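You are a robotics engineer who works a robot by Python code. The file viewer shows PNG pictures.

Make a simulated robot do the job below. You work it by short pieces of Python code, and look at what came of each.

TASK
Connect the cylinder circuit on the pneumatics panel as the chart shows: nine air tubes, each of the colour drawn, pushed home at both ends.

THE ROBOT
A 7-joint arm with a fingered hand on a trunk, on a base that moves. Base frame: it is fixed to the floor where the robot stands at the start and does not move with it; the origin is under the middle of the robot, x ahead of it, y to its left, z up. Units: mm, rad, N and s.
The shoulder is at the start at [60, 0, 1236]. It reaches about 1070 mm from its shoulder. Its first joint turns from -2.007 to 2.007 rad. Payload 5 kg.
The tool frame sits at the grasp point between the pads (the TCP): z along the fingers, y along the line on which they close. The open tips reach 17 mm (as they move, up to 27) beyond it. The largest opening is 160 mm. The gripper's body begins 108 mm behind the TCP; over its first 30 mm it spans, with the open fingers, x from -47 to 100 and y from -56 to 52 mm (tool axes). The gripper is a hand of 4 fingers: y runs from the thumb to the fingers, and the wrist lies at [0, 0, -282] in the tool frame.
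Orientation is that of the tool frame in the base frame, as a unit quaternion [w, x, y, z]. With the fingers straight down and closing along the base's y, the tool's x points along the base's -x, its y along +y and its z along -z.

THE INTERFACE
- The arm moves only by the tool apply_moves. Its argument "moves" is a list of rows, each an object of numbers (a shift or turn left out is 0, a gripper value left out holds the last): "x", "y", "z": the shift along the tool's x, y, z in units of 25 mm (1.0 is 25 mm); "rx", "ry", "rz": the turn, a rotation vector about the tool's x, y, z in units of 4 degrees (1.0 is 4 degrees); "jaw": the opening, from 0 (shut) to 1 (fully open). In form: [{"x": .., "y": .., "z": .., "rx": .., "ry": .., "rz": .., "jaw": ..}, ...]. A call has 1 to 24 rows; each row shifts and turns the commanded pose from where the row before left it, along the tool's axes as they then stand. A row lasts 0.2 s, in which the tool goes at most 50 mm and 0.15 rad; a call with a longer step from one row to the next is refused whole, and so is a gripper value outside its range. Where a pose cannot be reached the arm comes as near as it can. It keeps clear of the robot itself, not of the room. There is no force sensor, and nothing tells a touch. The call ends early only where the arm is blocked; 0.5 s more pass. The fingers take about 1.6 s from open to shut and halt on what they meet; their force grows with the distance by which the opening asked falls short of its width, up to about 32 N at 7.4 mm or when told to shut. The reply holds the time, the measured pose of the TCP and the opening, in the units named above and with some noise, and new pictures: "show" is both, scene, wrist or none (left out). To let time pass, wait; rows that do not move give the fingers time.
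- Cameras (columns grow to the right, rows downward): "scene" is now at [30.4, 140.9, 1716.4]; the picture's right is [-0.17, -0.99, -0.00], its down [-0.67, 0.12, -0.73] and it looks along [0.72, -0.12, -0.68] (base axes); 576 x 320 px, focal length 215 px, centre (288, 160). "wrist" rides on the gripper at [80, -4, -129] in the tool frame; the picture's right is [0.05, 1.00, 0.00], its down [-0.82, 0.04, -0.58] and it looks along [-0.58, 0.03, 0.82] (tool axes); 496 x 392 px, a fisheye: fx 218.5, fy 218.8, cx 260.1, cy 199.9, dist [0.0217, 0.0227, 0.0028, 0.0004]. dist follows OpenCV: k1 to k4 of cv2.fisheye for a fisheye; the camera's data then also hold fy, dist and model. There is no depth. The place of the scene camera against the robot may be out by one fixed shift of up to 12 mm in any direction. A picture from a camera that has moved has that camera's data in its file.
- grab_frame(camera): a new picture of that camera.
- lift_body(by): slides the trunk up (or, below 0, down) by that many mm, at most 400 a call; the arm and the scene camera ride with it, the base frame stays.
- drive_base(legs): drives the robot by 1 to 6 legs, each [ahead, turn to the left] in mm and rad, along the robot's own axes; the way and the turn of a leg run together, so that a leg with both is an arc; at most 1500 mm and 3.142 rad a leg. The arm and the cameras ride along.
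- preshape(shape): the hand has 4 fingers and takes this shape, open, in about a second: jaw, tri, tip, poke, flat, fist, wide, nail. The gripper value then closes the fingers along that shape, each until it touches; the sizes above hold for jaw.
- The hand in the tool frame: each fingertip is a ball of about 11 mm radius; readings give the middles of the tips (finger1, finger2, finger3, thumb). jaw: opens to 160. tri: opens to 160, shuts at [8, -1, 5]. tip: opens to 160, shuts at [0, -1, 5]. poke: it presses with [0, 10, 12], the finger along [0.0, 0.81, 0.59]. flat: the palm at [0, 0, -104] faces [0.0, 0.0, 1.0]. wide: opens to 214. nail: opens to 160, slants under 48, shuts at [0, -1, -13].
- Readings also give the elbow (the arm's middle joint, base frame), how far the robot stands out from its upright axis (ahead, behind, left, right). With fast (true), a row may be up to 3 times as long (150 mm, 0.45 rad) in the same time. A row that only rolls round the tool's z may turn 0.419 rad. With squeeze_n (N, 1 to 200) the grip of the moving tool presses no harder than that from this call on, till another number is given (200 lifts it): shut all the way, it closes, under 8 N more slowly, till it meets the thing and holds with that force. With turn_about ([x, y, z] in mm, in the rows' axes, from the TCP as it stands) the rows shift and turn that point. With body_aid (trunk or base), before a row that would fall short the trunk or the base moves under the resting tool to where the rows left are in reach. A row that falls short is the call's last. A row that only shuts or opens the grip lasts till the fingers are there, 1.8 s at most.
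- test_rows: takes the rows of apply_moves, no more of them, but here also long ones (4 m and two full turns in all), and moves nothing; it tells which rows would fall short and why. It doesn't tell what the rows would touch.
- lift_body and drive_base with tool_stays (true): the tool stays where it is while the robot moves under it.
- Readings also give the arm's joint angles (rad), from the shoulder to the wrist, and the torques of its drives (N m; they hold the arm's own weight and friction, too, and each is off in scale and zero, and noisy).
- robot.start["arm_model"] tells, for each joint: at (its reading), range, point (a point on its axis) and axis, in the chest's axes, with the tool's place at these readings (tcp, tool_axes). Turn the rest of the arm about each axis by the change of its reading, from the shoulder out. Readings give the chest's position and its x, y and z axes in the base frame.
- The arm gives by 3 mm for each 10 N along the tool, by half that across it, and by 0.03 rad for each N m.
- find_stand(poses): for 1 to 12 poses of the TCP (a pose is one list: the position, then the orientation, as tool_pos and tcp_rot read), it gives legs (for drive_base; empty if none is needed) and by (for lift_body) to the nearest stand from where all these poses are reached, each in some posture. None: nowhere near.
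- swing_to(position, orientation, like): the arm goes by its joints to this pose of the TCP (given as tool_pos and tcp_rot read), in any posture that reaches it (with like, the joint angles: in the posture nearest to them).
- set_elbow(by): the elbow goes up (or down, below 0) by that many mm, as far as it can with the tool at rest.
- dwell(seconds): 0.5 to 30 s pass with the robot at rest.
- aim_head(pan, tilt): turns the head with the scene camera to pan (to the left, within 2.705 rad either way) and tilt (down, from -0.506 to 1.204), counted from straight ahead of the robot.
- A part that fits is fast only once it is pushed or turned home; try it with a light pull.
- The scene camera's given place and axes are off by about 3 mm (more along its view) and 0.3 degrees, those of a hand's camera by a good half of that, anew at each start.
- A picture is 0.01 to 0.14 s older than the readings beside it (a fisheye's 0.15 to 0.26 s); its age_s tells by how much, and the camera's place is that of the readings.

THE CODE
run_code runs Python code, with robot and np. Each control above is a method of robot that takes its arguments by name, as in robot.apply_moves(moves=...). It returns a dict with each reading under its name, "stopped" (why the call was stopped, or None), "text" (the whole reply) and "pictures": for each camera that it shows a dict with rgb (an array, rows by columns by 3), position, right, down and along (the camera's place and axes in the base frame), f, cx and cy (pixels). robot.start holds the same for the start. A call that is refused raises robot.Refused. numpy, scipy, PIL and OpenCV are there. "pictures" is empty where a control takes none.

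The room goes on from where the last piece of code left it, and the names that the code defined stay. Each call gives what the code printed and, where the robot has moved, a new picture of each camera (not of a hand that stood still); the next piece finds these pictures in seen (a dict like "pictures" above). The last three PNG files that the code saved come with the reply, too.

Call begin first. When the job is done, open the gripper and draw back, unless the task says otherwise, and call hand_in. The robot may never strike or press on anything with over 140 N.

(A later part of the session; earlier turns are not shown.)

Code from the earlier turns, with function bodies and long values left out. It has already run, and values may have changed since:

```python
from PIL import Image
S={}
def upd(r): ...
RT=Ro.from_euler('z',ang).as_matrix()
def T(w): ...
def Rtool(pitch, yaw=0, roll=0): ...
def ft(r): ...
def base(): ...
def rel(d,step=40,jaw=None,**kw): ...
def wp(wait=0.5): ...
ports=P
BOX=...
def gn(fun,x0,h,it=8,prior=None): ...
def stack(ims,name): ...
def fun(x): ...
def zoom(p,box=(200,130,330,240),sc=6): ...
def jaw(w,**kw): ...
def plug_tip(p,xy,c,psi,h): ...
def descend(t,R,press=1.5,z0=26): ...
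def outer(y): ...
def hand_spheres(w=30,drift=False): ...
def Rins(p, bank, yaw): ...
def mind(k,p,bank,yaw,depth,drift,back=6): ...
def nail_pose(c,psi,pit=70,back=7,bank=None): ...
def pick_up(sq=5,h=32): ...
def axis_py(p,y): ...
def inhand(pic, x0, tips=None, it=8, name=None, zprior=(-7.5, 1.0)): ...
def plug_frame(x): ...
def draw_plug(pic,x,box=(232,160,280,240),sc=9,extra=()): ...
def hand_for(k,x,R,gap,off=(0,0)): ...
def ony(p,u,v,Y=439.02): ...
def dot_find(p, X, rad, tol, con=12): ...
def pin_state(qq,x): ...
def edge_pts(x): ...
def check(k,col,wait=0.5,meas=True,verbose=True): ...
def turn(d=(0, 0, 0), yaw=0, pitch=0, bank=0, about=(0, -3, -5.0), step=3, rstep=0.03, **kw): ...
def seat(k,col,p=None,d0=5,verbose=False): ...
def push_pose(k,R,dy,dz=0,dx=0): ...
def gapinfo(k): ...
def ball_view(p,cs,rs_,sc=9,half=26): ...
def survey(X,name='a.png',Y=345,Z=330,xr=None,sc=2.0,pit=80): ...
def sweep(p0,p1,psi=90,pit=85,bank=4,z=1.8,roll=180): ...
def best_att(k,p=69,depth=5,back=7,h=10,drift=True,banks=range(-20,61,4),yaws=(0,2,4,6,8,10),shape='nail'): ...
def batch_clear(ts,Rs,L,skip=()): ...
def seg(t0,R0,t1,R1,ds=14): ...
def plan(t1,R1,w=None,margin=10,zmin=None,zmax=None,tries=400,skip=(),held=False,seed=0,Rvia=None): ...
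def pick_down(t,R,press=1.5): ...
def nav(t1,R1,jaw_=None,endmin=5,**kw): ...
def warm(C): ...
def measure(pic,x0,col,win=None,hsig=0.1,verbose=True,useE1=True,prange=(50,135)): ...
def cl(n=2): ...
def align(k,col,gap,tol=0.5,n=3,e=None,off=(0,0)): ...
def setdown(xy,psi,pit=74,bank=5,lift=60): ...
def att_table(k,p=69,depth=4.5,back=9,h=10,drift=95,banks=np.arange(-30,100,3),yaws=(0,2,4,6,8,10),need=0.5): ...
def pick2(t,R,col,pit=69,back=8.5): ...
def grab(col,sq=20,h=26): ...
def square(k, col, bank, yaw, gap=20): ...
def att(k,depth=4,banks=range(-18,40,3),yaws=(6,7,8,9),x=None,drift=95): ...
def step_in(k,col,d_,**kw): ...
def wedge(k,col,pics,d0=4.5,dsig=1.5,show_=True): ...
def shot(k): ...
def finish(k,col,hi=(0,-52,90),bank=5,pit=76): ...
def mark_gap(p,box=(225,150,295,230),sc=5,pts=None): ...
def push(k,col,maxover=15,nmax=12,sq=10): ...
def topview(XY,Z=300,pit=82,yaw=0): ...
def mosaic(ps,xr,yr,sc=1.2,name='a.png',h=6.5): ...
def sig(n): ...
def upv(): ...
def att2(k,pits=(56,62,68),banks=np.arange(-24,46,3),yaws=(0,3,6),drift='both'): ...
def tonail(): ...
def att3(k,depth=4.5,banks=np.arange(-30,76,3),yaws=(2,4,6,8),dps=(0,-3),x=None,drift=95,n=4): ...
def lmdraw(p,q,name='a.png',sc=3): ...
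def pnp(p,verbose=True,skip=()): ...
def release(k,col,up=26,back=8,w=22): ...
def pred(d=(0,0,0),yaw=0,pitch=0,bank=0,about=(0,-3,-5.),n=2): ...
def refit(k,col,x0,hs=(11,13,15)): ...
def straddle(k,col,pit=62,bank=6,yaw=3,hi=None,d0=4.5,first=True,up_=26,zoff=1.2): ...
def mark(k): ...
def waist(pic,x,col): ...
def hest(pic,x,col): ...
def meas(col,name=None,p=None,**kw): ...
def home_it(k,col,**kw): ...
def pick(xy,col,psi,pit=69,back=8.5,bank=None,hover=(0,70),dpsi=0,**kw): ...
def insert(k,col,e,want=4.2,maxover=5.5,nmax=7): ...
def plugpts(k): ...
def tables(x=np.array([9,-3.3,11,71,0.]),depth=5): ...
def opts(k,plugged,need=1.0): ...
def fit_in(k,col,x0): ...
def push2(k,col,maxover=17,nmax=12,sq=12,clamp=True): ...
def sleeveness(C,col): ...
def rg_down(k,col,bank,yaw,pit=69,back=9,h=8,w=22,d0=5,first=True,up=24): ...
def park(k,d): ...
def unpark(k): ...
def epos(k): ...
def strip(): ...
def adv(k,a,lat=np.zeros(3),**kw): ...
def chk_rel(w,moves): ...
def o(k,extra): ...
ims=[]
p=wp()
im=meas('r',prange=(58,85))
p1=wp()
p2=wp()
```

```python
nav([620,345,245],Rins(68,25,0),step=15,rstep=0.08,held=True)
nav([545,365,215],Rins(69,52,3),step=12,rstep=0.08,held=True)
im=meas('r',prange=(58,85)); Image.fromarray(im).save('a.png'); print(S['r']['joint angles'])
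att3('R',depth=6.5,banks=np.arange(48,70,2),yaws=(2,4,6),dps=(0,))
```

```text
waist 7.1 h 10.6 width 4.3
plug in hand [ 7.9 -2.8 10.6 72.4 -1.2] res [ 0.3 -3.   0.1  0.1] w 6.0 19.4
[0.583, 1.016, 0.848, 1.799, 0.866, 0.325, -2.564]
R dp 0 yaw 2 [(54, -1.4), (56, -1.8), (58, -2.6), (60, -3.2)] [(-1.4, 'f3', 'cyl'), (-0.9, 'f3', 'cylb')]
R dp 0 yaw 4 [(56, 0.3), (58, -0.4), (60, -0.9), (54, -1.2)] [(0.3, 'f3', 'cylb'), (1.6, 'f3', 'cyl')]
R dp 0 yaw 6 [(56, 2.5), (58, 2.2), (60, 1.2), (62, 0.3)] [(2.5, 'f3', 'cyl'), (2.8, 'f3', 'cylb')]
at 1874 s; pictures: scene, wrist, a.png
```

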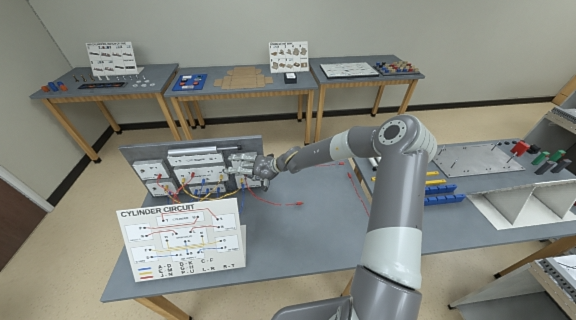

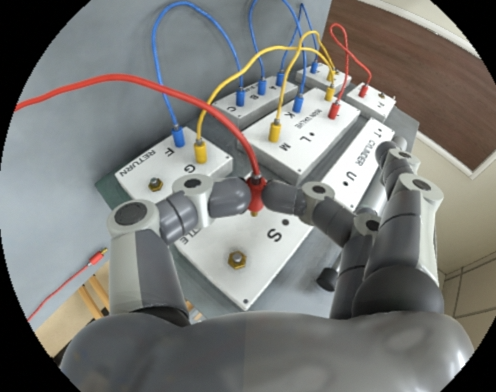

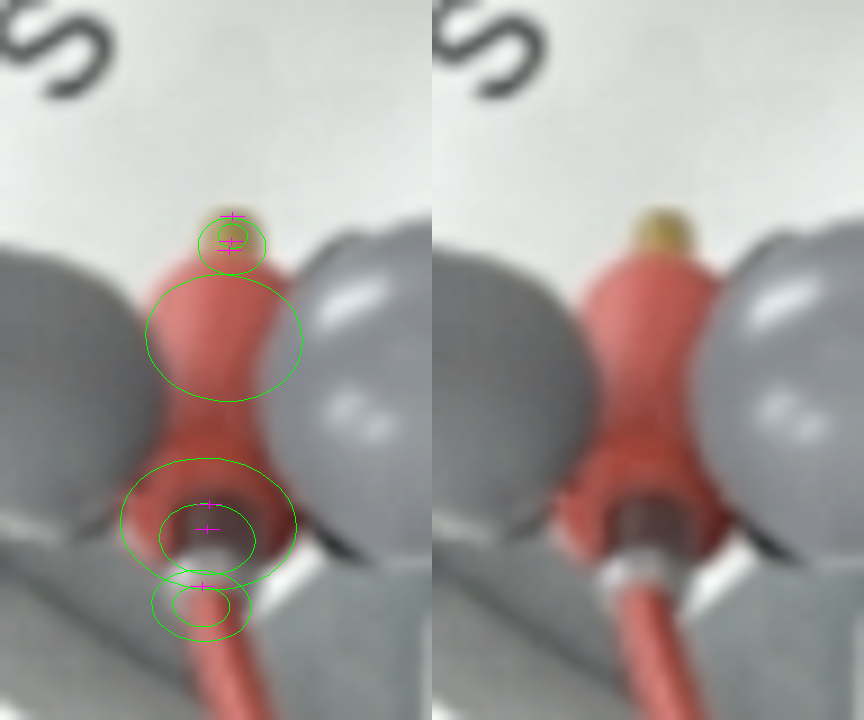

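```python
def seth(h):
    dh=h-S['x'][2]; S['h']=h; S['x'][0]+=1.1*dh; S['x'][2]=h
def near(k,e,gs=(-5,-1.5)):
    global ims
    ims=[]
    for g in gs:
        turn(np.array([0,g,0])-e*[0.85,1,0.85],step=1.5); e=epos(k); print(np.round(e,1)); ims.append(strip())
    for i in range(2):
        if np.hypot(e[0],e[2])<0.6: break
        turn(np.array([0,gs[-1],0])-e*[0.8,1,0.8],step=1.5); e=epos(k); print(np.round(e,1)); ims.append(strip())
    S['j0']=np.array(S['r']['joint torques']); S['ycmd']=e[1]; S['over']=0; return e
def enter(k,e,want=6.5,n=5,maxover=3.8,minc=1.2):
    u=upv()
    for i in range(n):
        c=cl(1)[0]; yw=0.8 if (c[1]=='f3' and c[0]<2.2 and want-e[1]>1) else 0
        if c[0]<minc and not yw: break
        e=adv(k,2.0,-0.5*e*[1,0,1],yaw=yw*u[2],pitch=-yw*u[0])
        if S['over']>maxover or e[1]>want or (e[1]<2.5 and S['over']>1.8): break
    return e
seth(10.9); e,ax=square('R','r',57,6+S['x'][4],gap=26); e,ax=align('R','r',15,e=e); im0=S['im']; print(hest(S['pic'],S['x'],'r'),S['r']['joint angles'])
for d in(15,21,22.5): print(d,pred([0,d,0],n=3))
e=near('R',e); stack([im0]+ims,'a.png')
```

```text
tip-port [  2.68 -25.62   0.8 ] axis yaw,up [2.8 5.1] (4.3, [[30, 94, 5], [0, 12, -11], [-30, 94, 5], [0, -18, -14]]) [-4.66, -26.27, 11.0, -6.42, 1.11, 0.9, 0.02]
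  tip-port [  0.05 -14.97   0.54] axis yaw,up [2.5 4.7] (4.3, [[30, 94, 5], [0, 12, -11], [-30, 94, 5], [0, -18, -14]]) [-4.58, -27.09, 11.56, -6.69, 1.09, 0.83, -0.06]
  tip-port [ -0.05 -14.7   -0.66] axis yaw,up [2.6 4.7] (4.3, [[30, 94, 5], [0, 12, -11], [-30, 94, 5], [0, -18, -14]]) [-3.66, -27.72, 11.96, -5.82, 0.99, 0.83, -0.13]
  tip-port [ -0.06 -14.82   0.11] axis yaw,up [2.5 4.7] (4.3, [[30, 94, 5], [0, 12, -11], [-30, 94, 5], [0, -18, -14]]) [-3.95, -26.92, 12.55, -6.16, 1.14, 0.83, 0.02]
x [ 8.5 -3.2 10.9 72.6 -0.6] [(18.7, 'f3', 'cylb'), (18.9, 'f3', 'cyl')]
waist 7.0 h 10.8 width 4.3
10.756666666666664 [0.497, 1.166, 0.813, 1.616, 0.759, 0.457, -2.595]
15 [(7.1, 'f3', 'cylb'), (7.4, 'f3', 'cyl'), (11.5, 'f3', 'thrR')]
21 [(3.0, 'f3', 'cylb'), (4.5, 'f3', 'cyl'), (8.3, 'f3', 'thrR')]
22.5 [(1.9, 'f3', 'cylb'), (4.1, 'f3', 'cyl'), (7.6, 'f3', 'thrR')]
[ 0.6 -5.7  0.2]
[-0.7 -1.1 -0.2]
[-0.7 -1.1 -0.2]
[ 0.3 -1.2  0.5]
at 1888 s; pictures: scene, wrist
```

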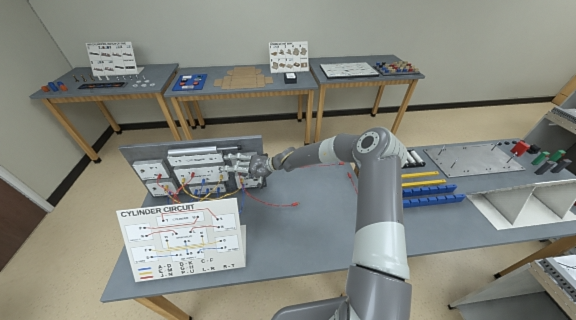

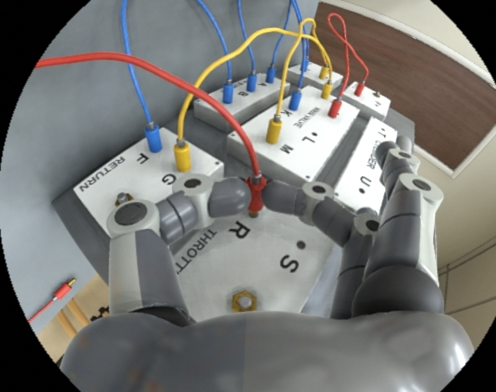

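```python
ims=ims[-1:]; e=enter('R',e,want=6.3); stack(ims,'a.png')
```

```text
[0.2 0.7 0.3] ov 0.1 j6 0.0 w 4.3 (6.7, 'f3', 'cylb')
[ 0.1  2.  -0.1] ov 0.8 j6 -0.3 w 3.8 (5.9, 'f3', 'cylb')
[-0.2  2.8 -0.1] ov 2.0 j6 -0.6 w 3.8 (5.2, 'f3', 'cylb')
[-0.2  3.6 -0.1] ov 3.2 j6 -1.2 w 4.2 (4.6, 'f3', 'cylb')
[-0.2  5.  -0. ] ov 3.7 j6 -1.3 w 4.2 (3.7, 'f3', 'cylb')
at 1894 s; pictures: scene, wrist, a.png
```

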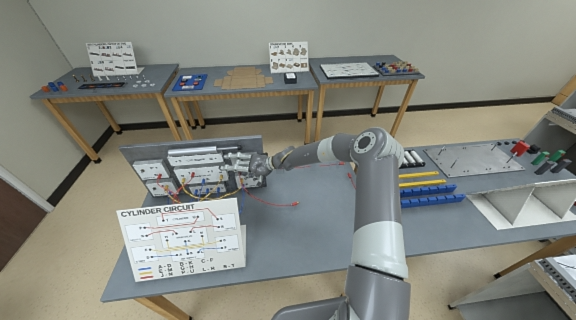

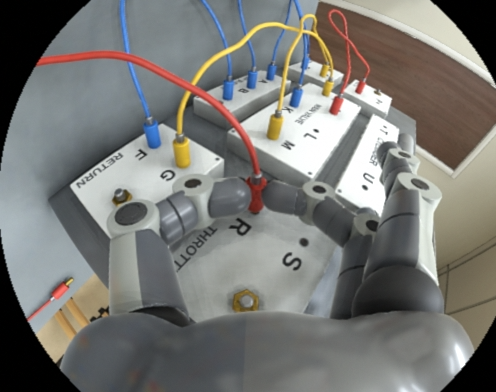

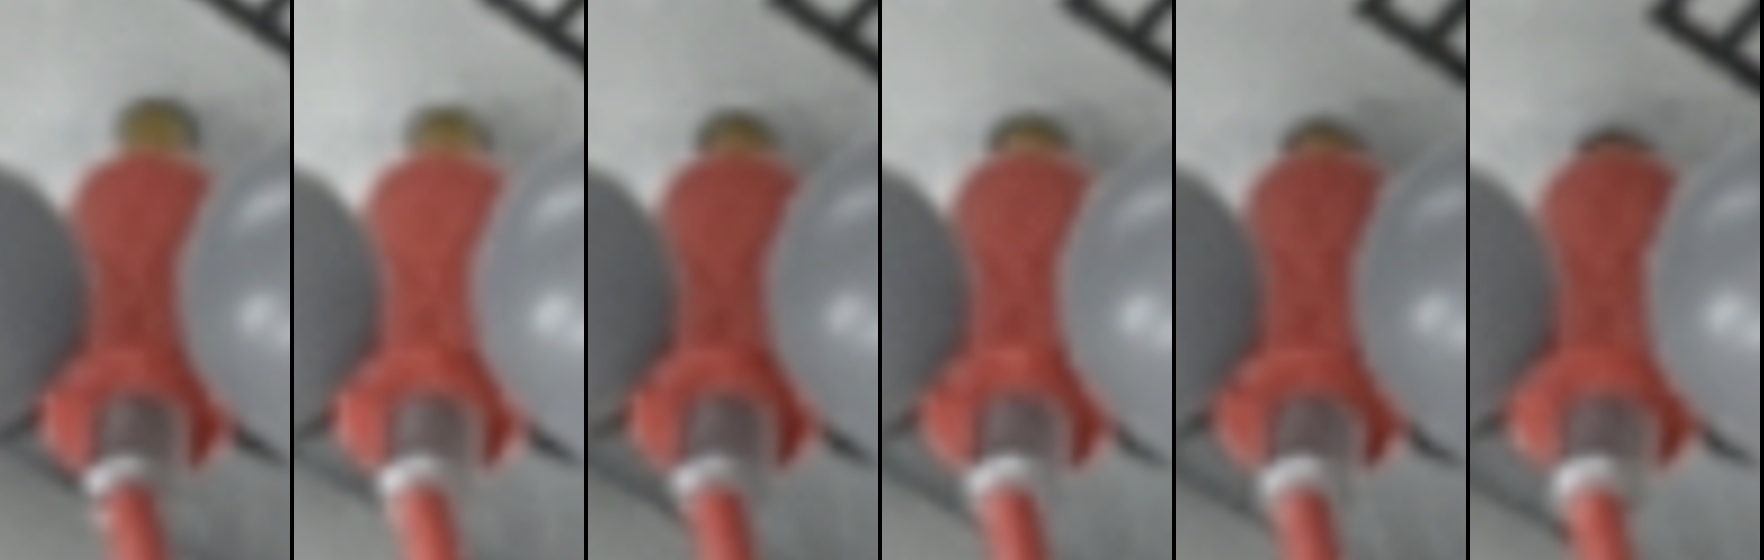

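```python
ims=[]; e=adv('R',1.5); S['over']=min(S['over'],4)*0.6
ims+=release('R','r',w=17); stack(ims,'a.png'); att2('R',pits=(62,),banks=np.arange(-24,70,3))
```

```text
[-0.   7.5  0.4] ov 2.8 j6 -1.3 w 3.9 (1.7, 'f3', 'cylb')
wedge R d,dx,dz [ 7.4 -0.  -3.6] misfit 0.03
R pit 62 yaw 0 [(45, -1.7), (9, -1.9), (48, -2.2), (12, -2.3), (54, -2.5)]
R pit 62 yaw 3 [(48, 3.3), (12, 3.3), (51, 3.3), (54, 3.3), (57, 2.3)]
R pit 62 yaw 6 [(51, 8.7), (48, 7.7), (12, 7.4), (54, 7.2), (57, 6.0)]
at 1900 s; pictures: scene, wrist, a.png
```

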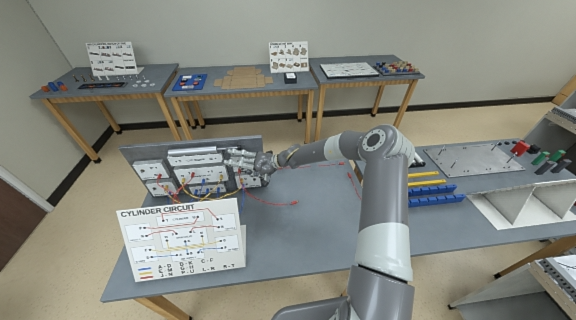

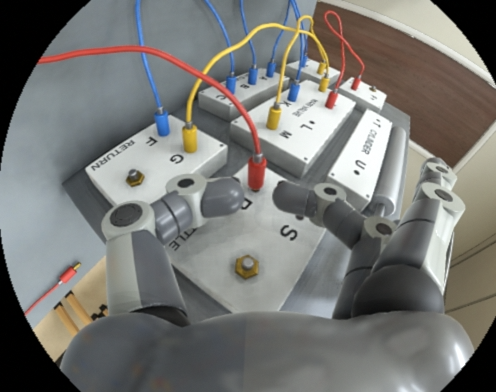

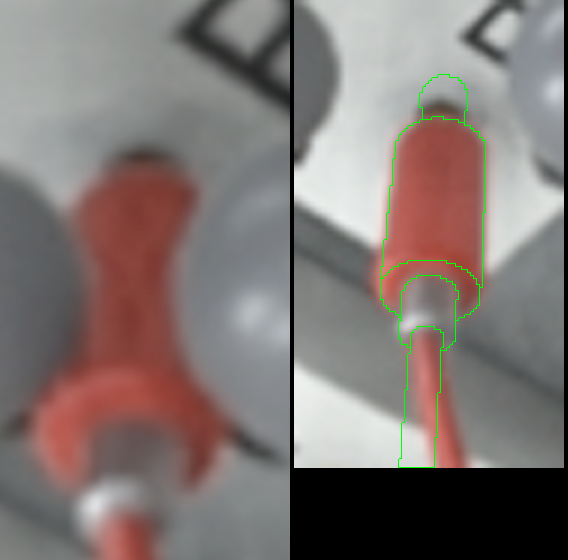

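```python
turn(upv()*25+[0,-22,0],step=8); nav(ports['R']+[15,-60,85],Rins(70,12,4),step=15,rstep=0.08)
ims=straddle('R','r',pit=63,bank=12,yaw=6,d0=7.4); stack(ims,'a.png')
```

```text
wedge R d,dx,dz [ 7.8  0.8 -5.2] misfit 0.02
wedge R d,dx,dz [ 7.9  1.  -4.2] misfit 0.02
gap [  0.9 -41.6  -4.9] want [  1.3 -42.2  -4. ] [(25.3, 'f3', 'cyl'), (25.7, 'thtip', 'thrR')]
at 1914 s; pictures: scene, wrist, a.png
```

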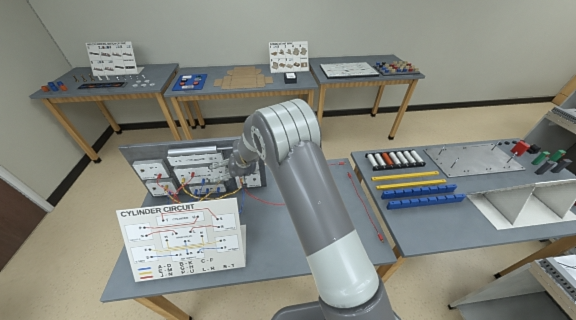

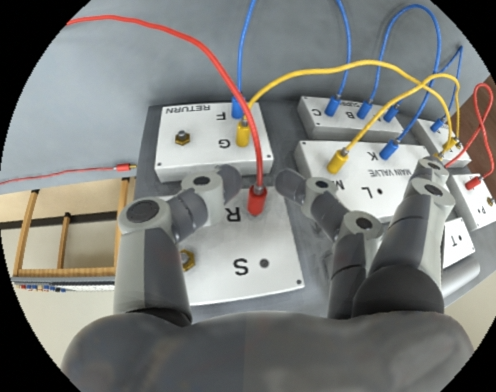

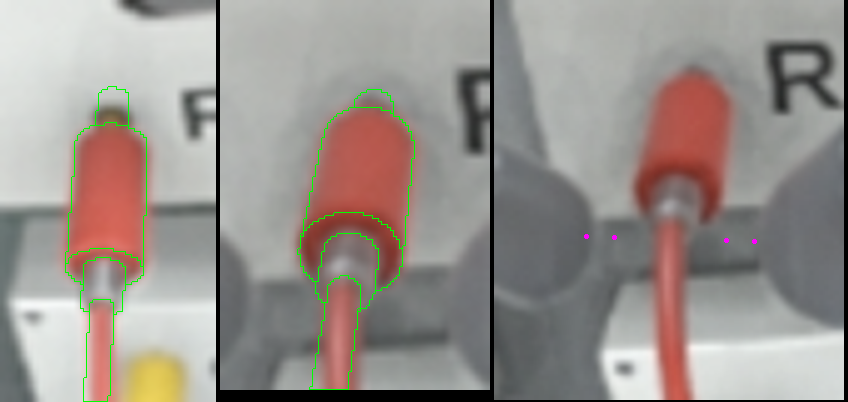

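```python
home=home_it('R','r',bank=3)
```

```text
clamp w 1.4 [  0.9 -41.8  -4.8]
['A', 'B', 'C', 'D', 'E', 'F', 'G', 'H', 'J', 'K', 'M', 'N']
at 1917 s; pictures: scene, wrist, b.png
```

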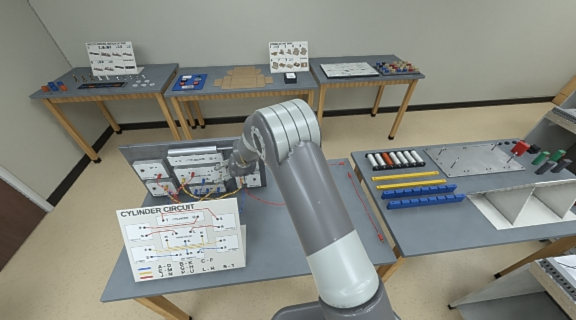

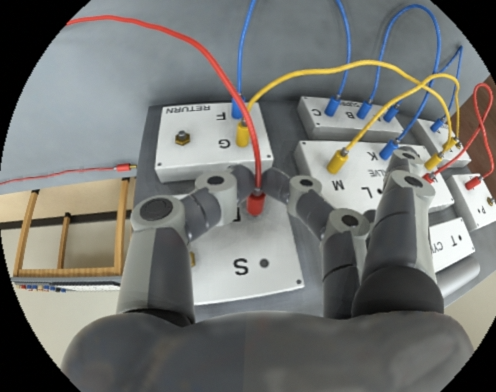

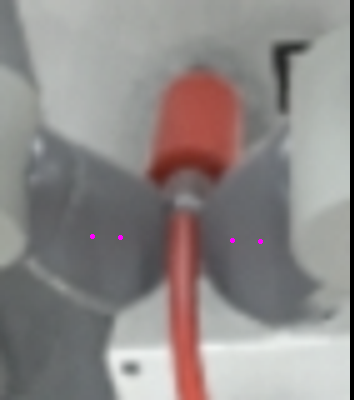

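```python
jaw(20); S['drift']=False; robot.dwell(seconds=0.5); turn([0.3,0,1.2],step=2); shot('R'); g=gapinfo('R'); z,m=wedge('R','r',[(S['pic'],S['qq'])],d0=7.9,dsig=0.5); print(np.round(g,1))
stack([mark_gap(S['pic'])]+S['wim'],'a.png')
```

```text
wedge R d,dx,dz [ 8.1  1.2 -3.6] misfit 0.02
[  0.7 -41.4  -3.9]
at 1919 s; pictures: scene, wrist, a.png
```

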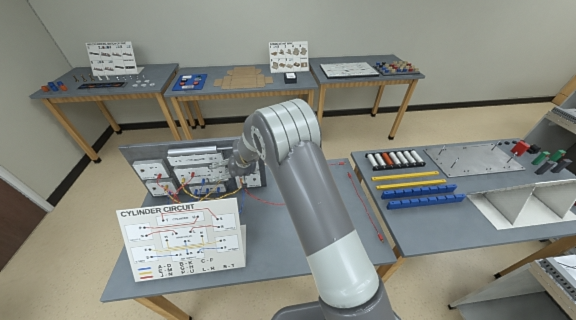

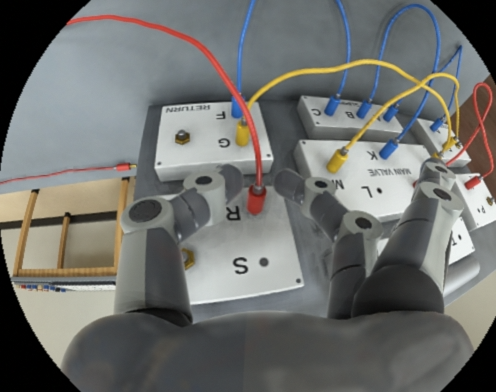

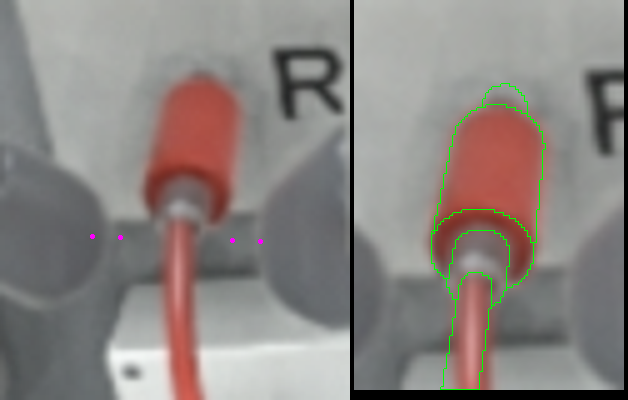

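```python
turn([0.4,0.5,0.7],step=2); shot('R'); print(np.round(gapinfo('R'),1)); home=home_it('R','r',bank=3)
```

```text
[  1.6 -41.5  -3. ]
clamp w 2.0 [  1.8 -41.9  -3. ]
(0.9,-41.1,-1.7) ov3 w1.6 j-1.4 | (0.5,-39.4,-0.7) ov4 w1.6 j-2.3 | (-0.2,-38.4,-1.1) ov6 w1.7 j-3.0 | (0.0,-34.6,-0.2) ov5 w1.6 j-2.7 | (0.0,-34.0,0.0) ov7 w1.6 j-3.9 | (-0.1,-33.8,-0.4) ov10 w1.6 j-4.9 (8.7, 'f3', 'main')
home
wedge R d,dx,dz [14.4  0.2 -0.9] misfit 0.01
seat R depth 13.9 [13.5 14.5 13.4] view 55
['A', 'B', 'C', 'D', 'E', 'F', 'G', 'H', 'J', 'K', 'M', 'N', 'R']
at 1940 s; pictures: scene, wrist, b.png
```

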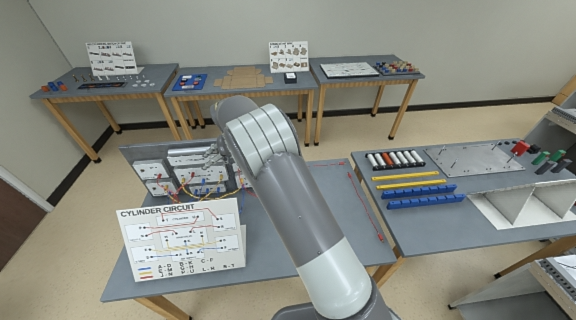

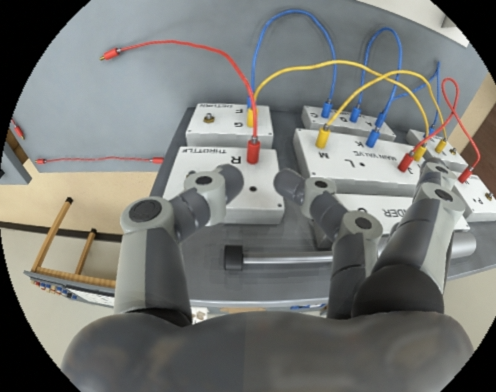

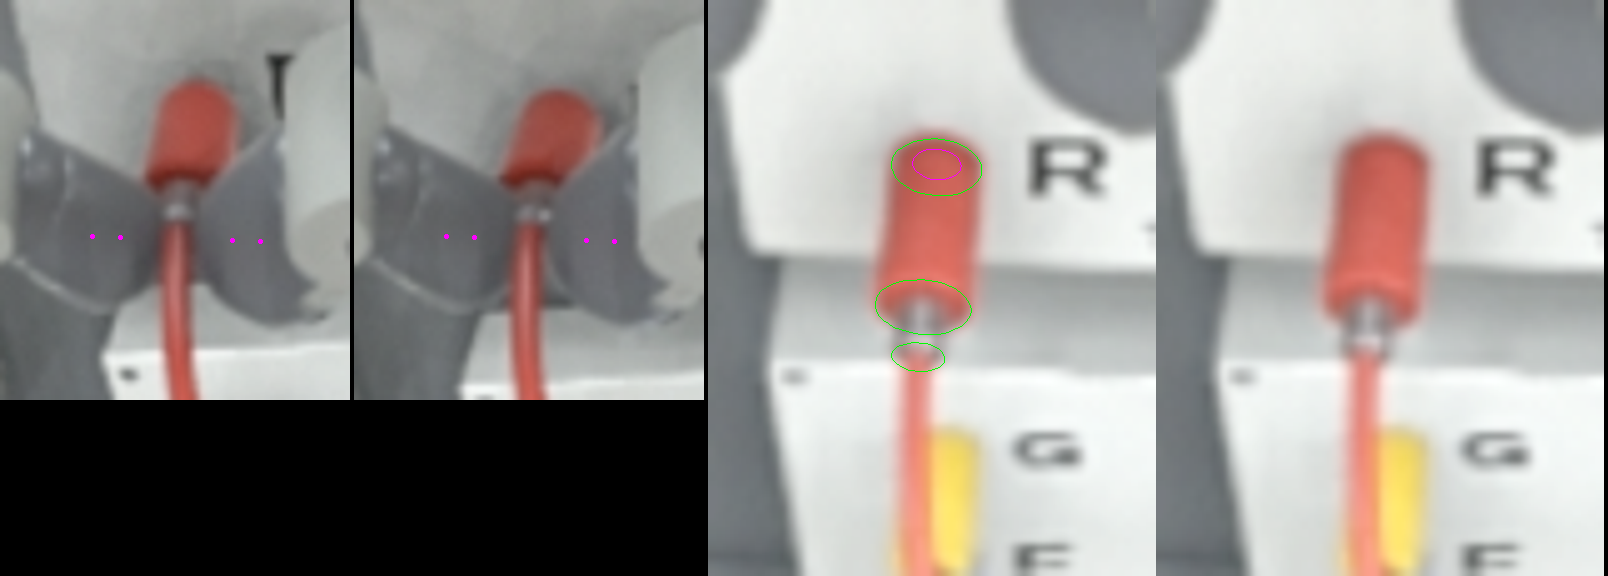

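```python
nav([620,330,310],Rtool(78,-10,180),step=25); tonail(); p=topview((800,310),200,pit=78,yaw=-60); mosaic([p],(620,900),(180,450),sc=2)
for pt in(66,70,74):
    print('pitch',pt); att3('L',depth=6,banks=np.arange(-24,60,3),yaws=(4,6,8),dps=(0,),x=np.array([9,-3,10.8,pt,0.]))
```

```text
pitch 66
L dp 0 yaw 4 [(21, -4.1), (18, -4.5), (24, -5.0), (27, -7.1)] [(-4.1, 'f3', 'cyl'), (0.1, 'f3', 'main')]
L dp 0 yaw 6 [(21, -1.1), (24, -1.7), (18, -3.0), (27, -4.7)] [(-1.1, 'f3', 'cyl'), (1.0, 'f3', 'main')]
L dp 0 yaw 8 [(21, 2.1), (24, 0.9), (18, -0.6), (27, -1.7)] [(2.1, 'f3', 'cyl'), (2.7, 'f3', 'main')]
pitch 70
L dp 0 yaw 4 [(21, -3.4), (24, -5.3), (27, -5.4), (18, -6.5)] [(-3.4, 'f3', 'cyl'), (-2.1, 'f3', 'main')]
L dp 0 yaw 6 [(21, -0.8), (24, -2.1), (27, -3.0), (18, -4.3)] [(-0.8, 'f3', 'main'), (-0.7, 'f3', 'cyl')]
L dp 0 yaw 8 [(21, 1.3), (24, 1.2), (27, -0.2), (18, -1.4)] [(1.3, 'f3', 'main'), (2.3, 'f3', 'cyl')]
pitch 74
L dp 0 yaw 4 [(21, -4.0), (24, -4.9), (27, -5.7), (30, -6.7)] [(-4.0, 'f3', 'main'), (-3.0, 'f3', 'cyl')]
L dp 0 yaw 6 [(24, -1.9), (21, -2.2), (27, -2.5), (30, -4.0)] [(-1.9, 'f3', 'cyl'), (1.6, 'f3', 'main')]
L dp 0 yaw 8 [(24, 1.2), (27, 0.7), (21, 0.3), (30, -0.9)] [(1.2, 'f3', 'cyl'), (3.4, 'f3', 'main')]
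at 1948 s; pictures: scene, wrist, a.png
```

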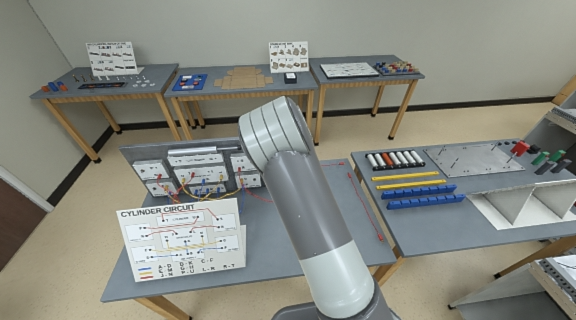

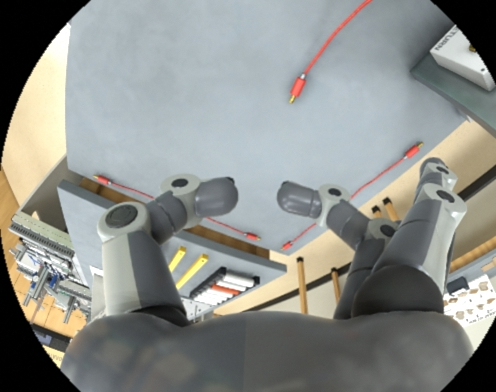

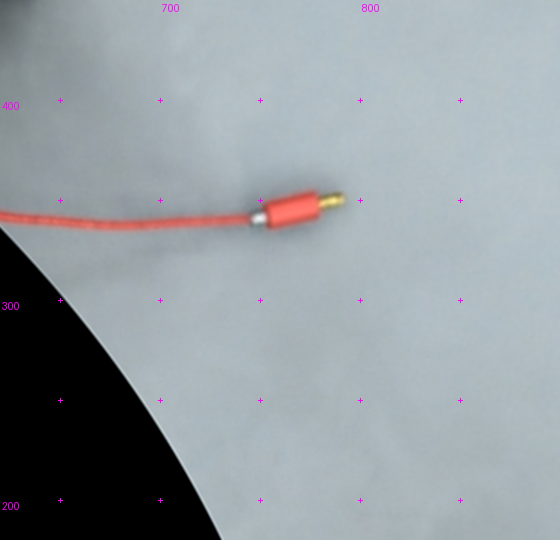

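```python
pick((766,346),'r',11,pit=66,back=10,dpsi=9); Image.fromarray(S['im']).save('b.png'); print(S['r']['joint angles'])
```

```text
plug [767.9 346.7] 14.6 30.7 14.0
clear [(36.3, 'f1', 'back'), (57.3, 'f1', 'footR')]
down [-0.1 -0.6  0.5] [ 1.1 -0.3  0.5] [-4.5, -26.87, -7.87, -6.61, 0.43, -0.75, -0.1]
plug in hand [ 8.3 -0.4  9.  62.  -4.1] res [ 0.5 -2.8 -2.4  2.2] w 9.9 20.9
plug in hand [10.5  0.2  9.  65.8 -9.7] res [ 0.4 -2.1 -0.9  1. ] w 7.2 20.7
[-0.668, 1.201, -0.616, 1.6, 0.284, 0.436, -0.408]
at 1957 s; pictures: scene, wrist, a.png, b.png
```

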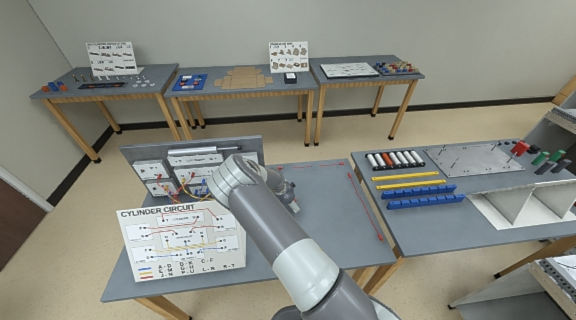

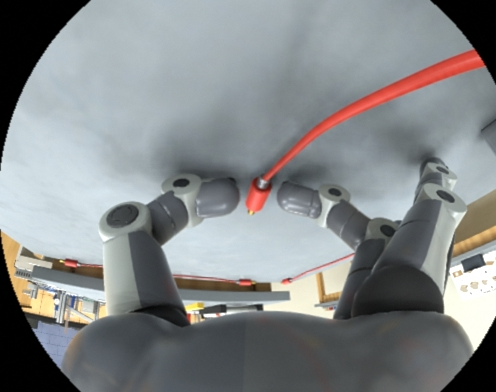

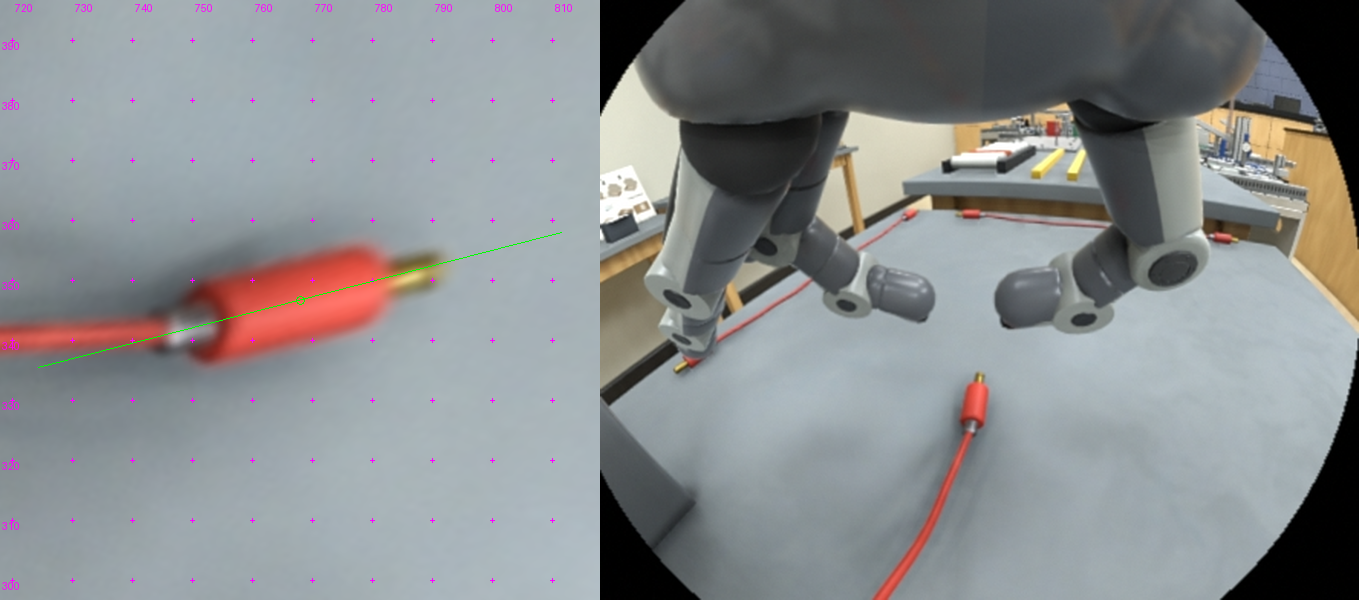

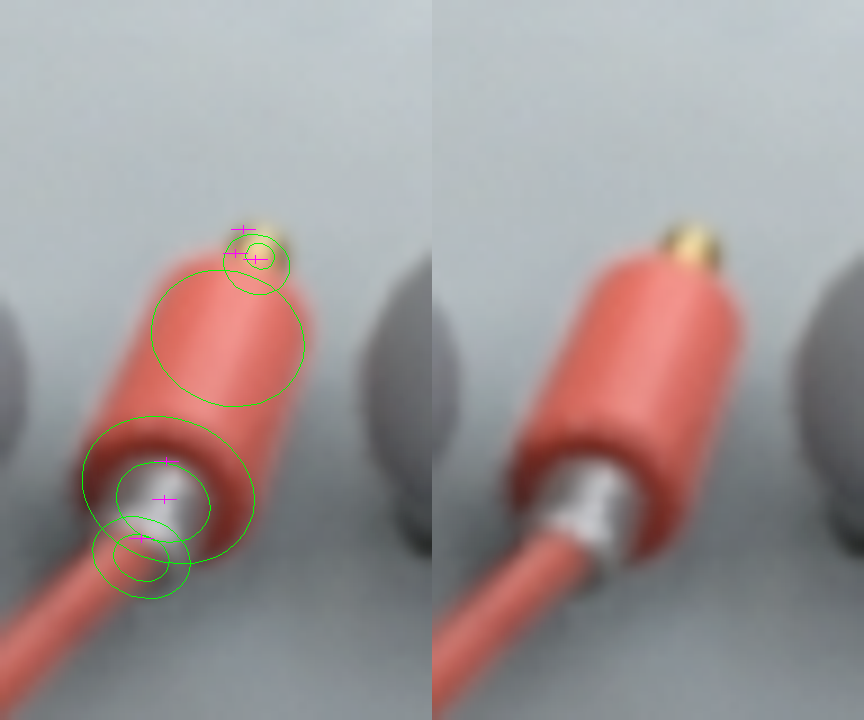

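```python
ty=RT.T@S['R'][:,1]; ty[2]=0; rel(ty*1.8,step=2)
im=grab('r',sq=24,h=28); S['x']=np.array([10,-3,10,68,-3.]); im=meas('r',prange=(58,85)); Image.fromarray(im).save('a.png')
```

```text
(1959.0, 7.8, [[29, 117, -8], [-1, 12, -14], [-30, 113, -6], [-1, -17, -16]])
(1961.4, 6.5, [[29, 111, -4], [0, 12, -11], [-31, 111, -4], [0, -18, -14]])
(1963.3, 5.0, [[31, 95, 5], [0, 12, -11], [-30, 95, 6], [0, -17, -14]])
plug in hand [ 9.2 -3.6 10.  66.1  0.3] res [ 0.4 -2.4 -0.2  0.4] w 7.0 20.3
waist 7.8 h 9.2 width 5.0
plug in hand [ 8.  -3.6  9.2 65.8  0.4] res [ 0.4 -2.3 -0.3  0.4] w 7.0 20.2
at 1964 s; pictures: scene, wrist, a.png
```

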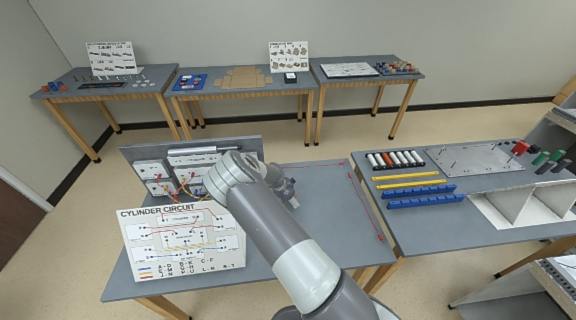

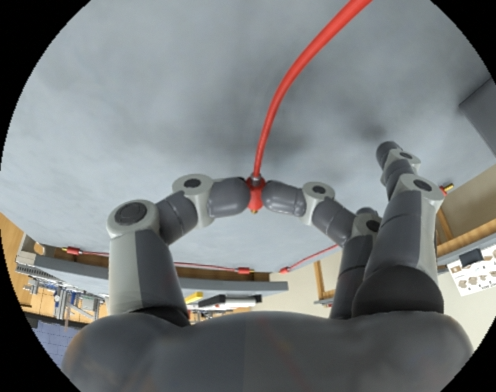

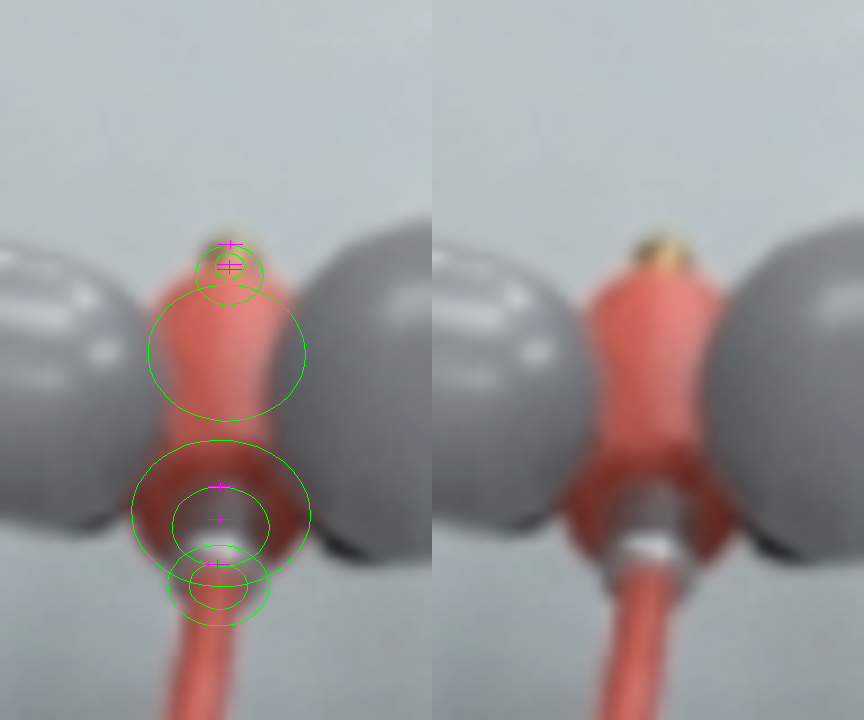

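```python
nav([745,325,160],Rtool(68,-55,180),step=15,rstep=0.08,held=True)
nav([635,352,245],Rtool(68,-12,180),step=15,rstep=0.08,held=True)
nav([480,370,248],Rins(68,5,0),step=12,held=True); p1=wp()
nav([385,372,222],Rins(68,15,4),step=12,held=True); p2=wp()
Image.fromarray(np.hstack([p1['rgb'][::-1,::-1],p2['rgb'][::-1,::-1]])).resize((1488,588)).save('a.png'); print(ft(S['r']),S['r']['joint angles'])
im=meas('r',prange=(58,88)); Image.fromarray(im).save('b.png')
att3('L',depth=6,banks=np.arange(12,32,1),yaws=(7,8,9,10),dps=(0,))
```

```text
via [[706.0, 331.0, 196.0]]
(1976.2, 4.0, [[29, 94, 5], [0, 12, -11], [-30, 95, 6], [0, -17, -14]]) [-0.606, 0.794, -0.112, 1.435, 0.108, 0.518, -1.344]
waist 7.5 h 9.8 width 4.0
plug in hand [ 8.5 -3.5  9.8 66.9  0.1] res [ 0.4 -1.9 -0.6  0.7] w 6.5 20.8
L dp 0 yaw 7 [(21, 0.4), (22, -0.1), (23, -0.5), (24, -0.6)] [(0.4, 'f3', 'cyl'), (0.5, 'f3', 'main')]
L dp 0 yaw 8 [(22, 1.5), (21, 1.5), (23, 1.2), (24, 1.0)] [(1.5, 'f3', 'cyl'), (2.7, 'f3', 'main')]
L dp 0 yaw 9 [(22, 3.1), (23, 2.8), (24, 2.6), (21, 2.6)] [(3.1, 'f3', 'cyl'), (3.7, 'f3', 'main')]
L dp 0 yaw 10 [(22, 4.6), (23, 4.4), (24, 4.1), (21, 3.8)] [(4.6, 'f3', 'cyl'), (4.8, 'f3', 'main')]
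at 1977 s; pictures: scene, wrist, a.png, b.png
```

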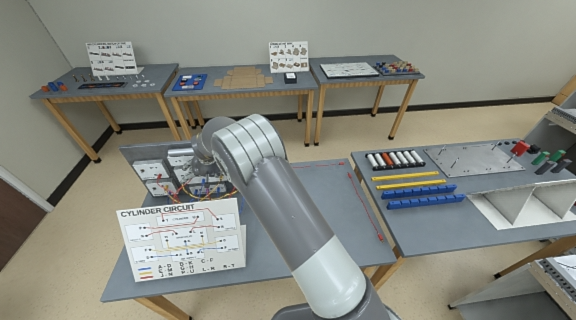

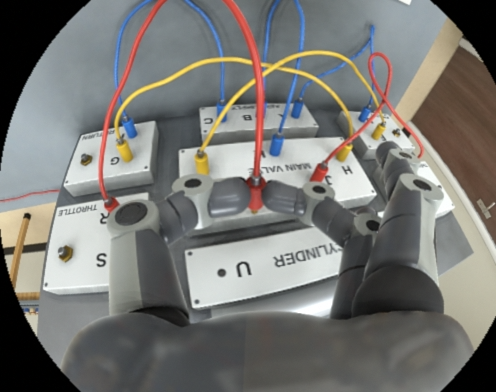

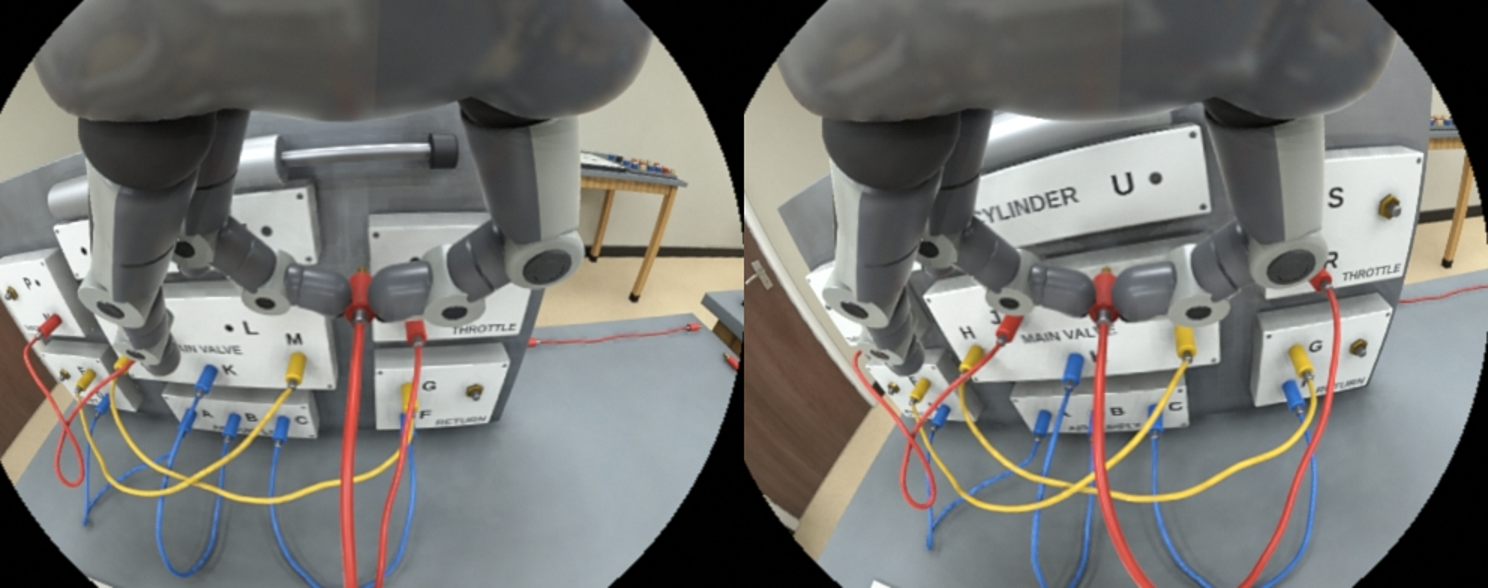

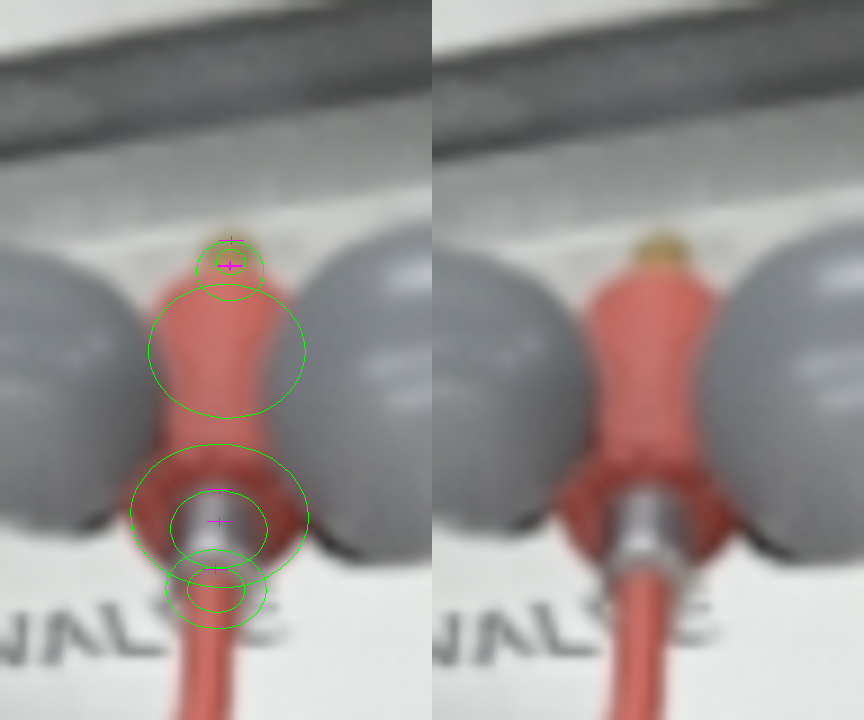

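```python
seth(10.7); e,ax=square('L','r',22,8+S['x'][4],gap=26); e,ax=align('L','r',15,e=e); im0=S['im'][:,:432]; print(hest(S['pic'],S['x'],'r'),S['r']['joint angles'],S['nlm'])
for d in(15,19,21,22.5): print(d,pred([0,d,0],n=3))
e=near('L',e); stack([im0]+ims,'a.png')
```

```text
tip-port [  1.22 -24.84  -0.75] axis yaw,up [6.9 3.1] (4.0, [[29, 94, 5], [0, 12, -11], [-30, 95, 6], [0, -17, -14]]) [-4.6, -31.75, 1.71, -11.61, 0.57, -1.08, -0.03]
  tip-port [ -0.31 -14.86   0.24] axis yaw,up [7.6 3.3] (4.0, [[29, 94, 5], [0, 12, -11], [-30, 95, 6], [0, -17, -14]]) [-5.02, -32.89, 1.86, -11.64, 0.61, -1.28, 0.02]
x [ 9.3 -3.4 10.7 67.5  0.2] [(14.3, 'th', 'ferM'), (16.1, 'th', 'plugM')]
waist 6.7 h 10.8 width 4.0
10.79 [-0.407, 0.899, 0.124, 1.415, 0.201, 0.33, -1.484] 8
15 [(7.9, 'f3', 'cyl'), (8.1, 'f3', 'main'), (9.0, 'th', 'plugM')]
19 [(3.9, 'f3', 'cyl'), (5.1, 'f3', 'main'), (8.1, 'th', 'plugM')]
21 [(2.0, 'f3', 'cyl'), (3.8, 'f3', 'main'), (7.9, 'th', 'plugM')]
22.5 [(0.5, 'f3', 'cyl'), (3.0, 'f3', 'main'), (7.8, 'th', 'plugM')]
[ 0.4 -5.5  0.1]
[-0.2 -1.6  0.3]
at 1984 s; pictures: scene, wrist, a.png
```

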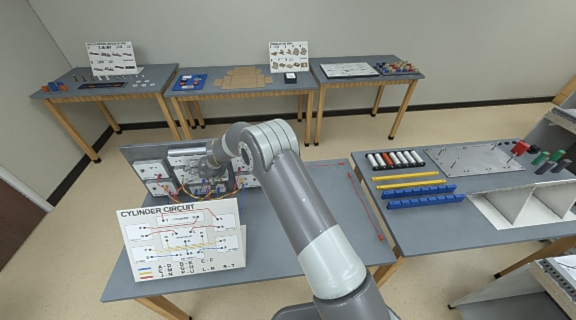

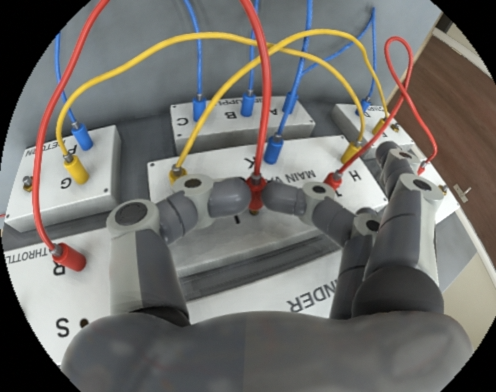

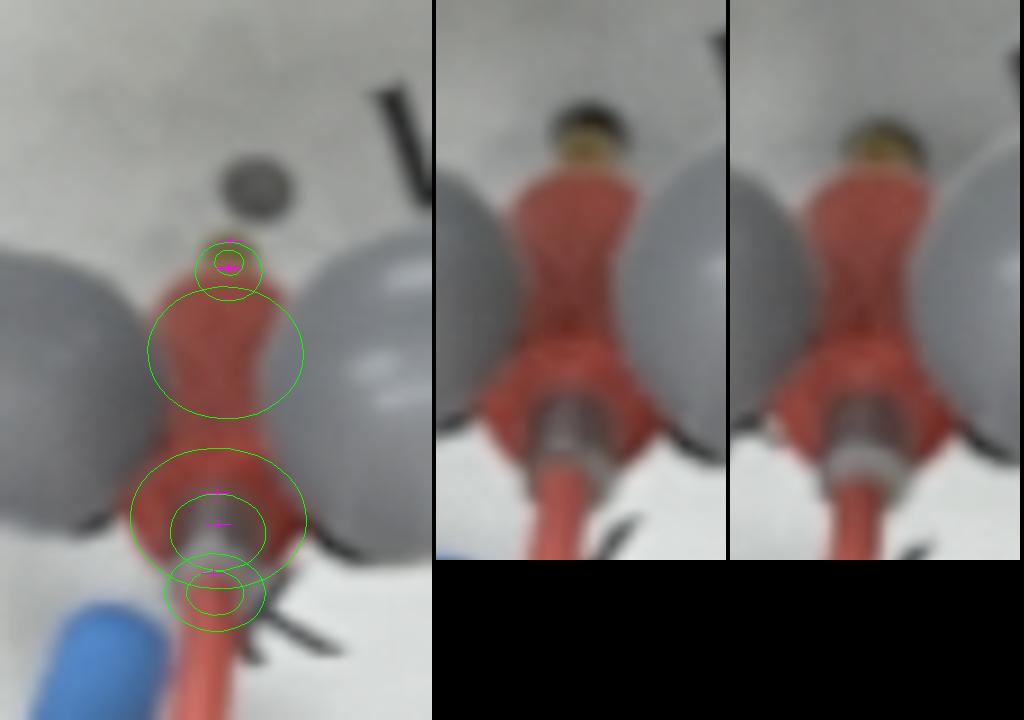

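```python
ims=ims[-1:]; e=enter('L',e,want=5.8); stack(ims,'a.png')
```

```text
[-0.2  0.3  0.1] ov 0.1 j6 -0.3 w 4.4 (7.7, 'f3', 'cyl')
[-0.3  0.9  0.1] ov 1.5 j6 -0.9 w 3.4 (7.1, 'f3', 'cyl')
[-0.3  1.6  0.1] ov 2.8 j6 -1.3 w 3.4 (6.3, 'f3', 'cyl')
at 1987 s; pictures: scene, wrist, a.png
```

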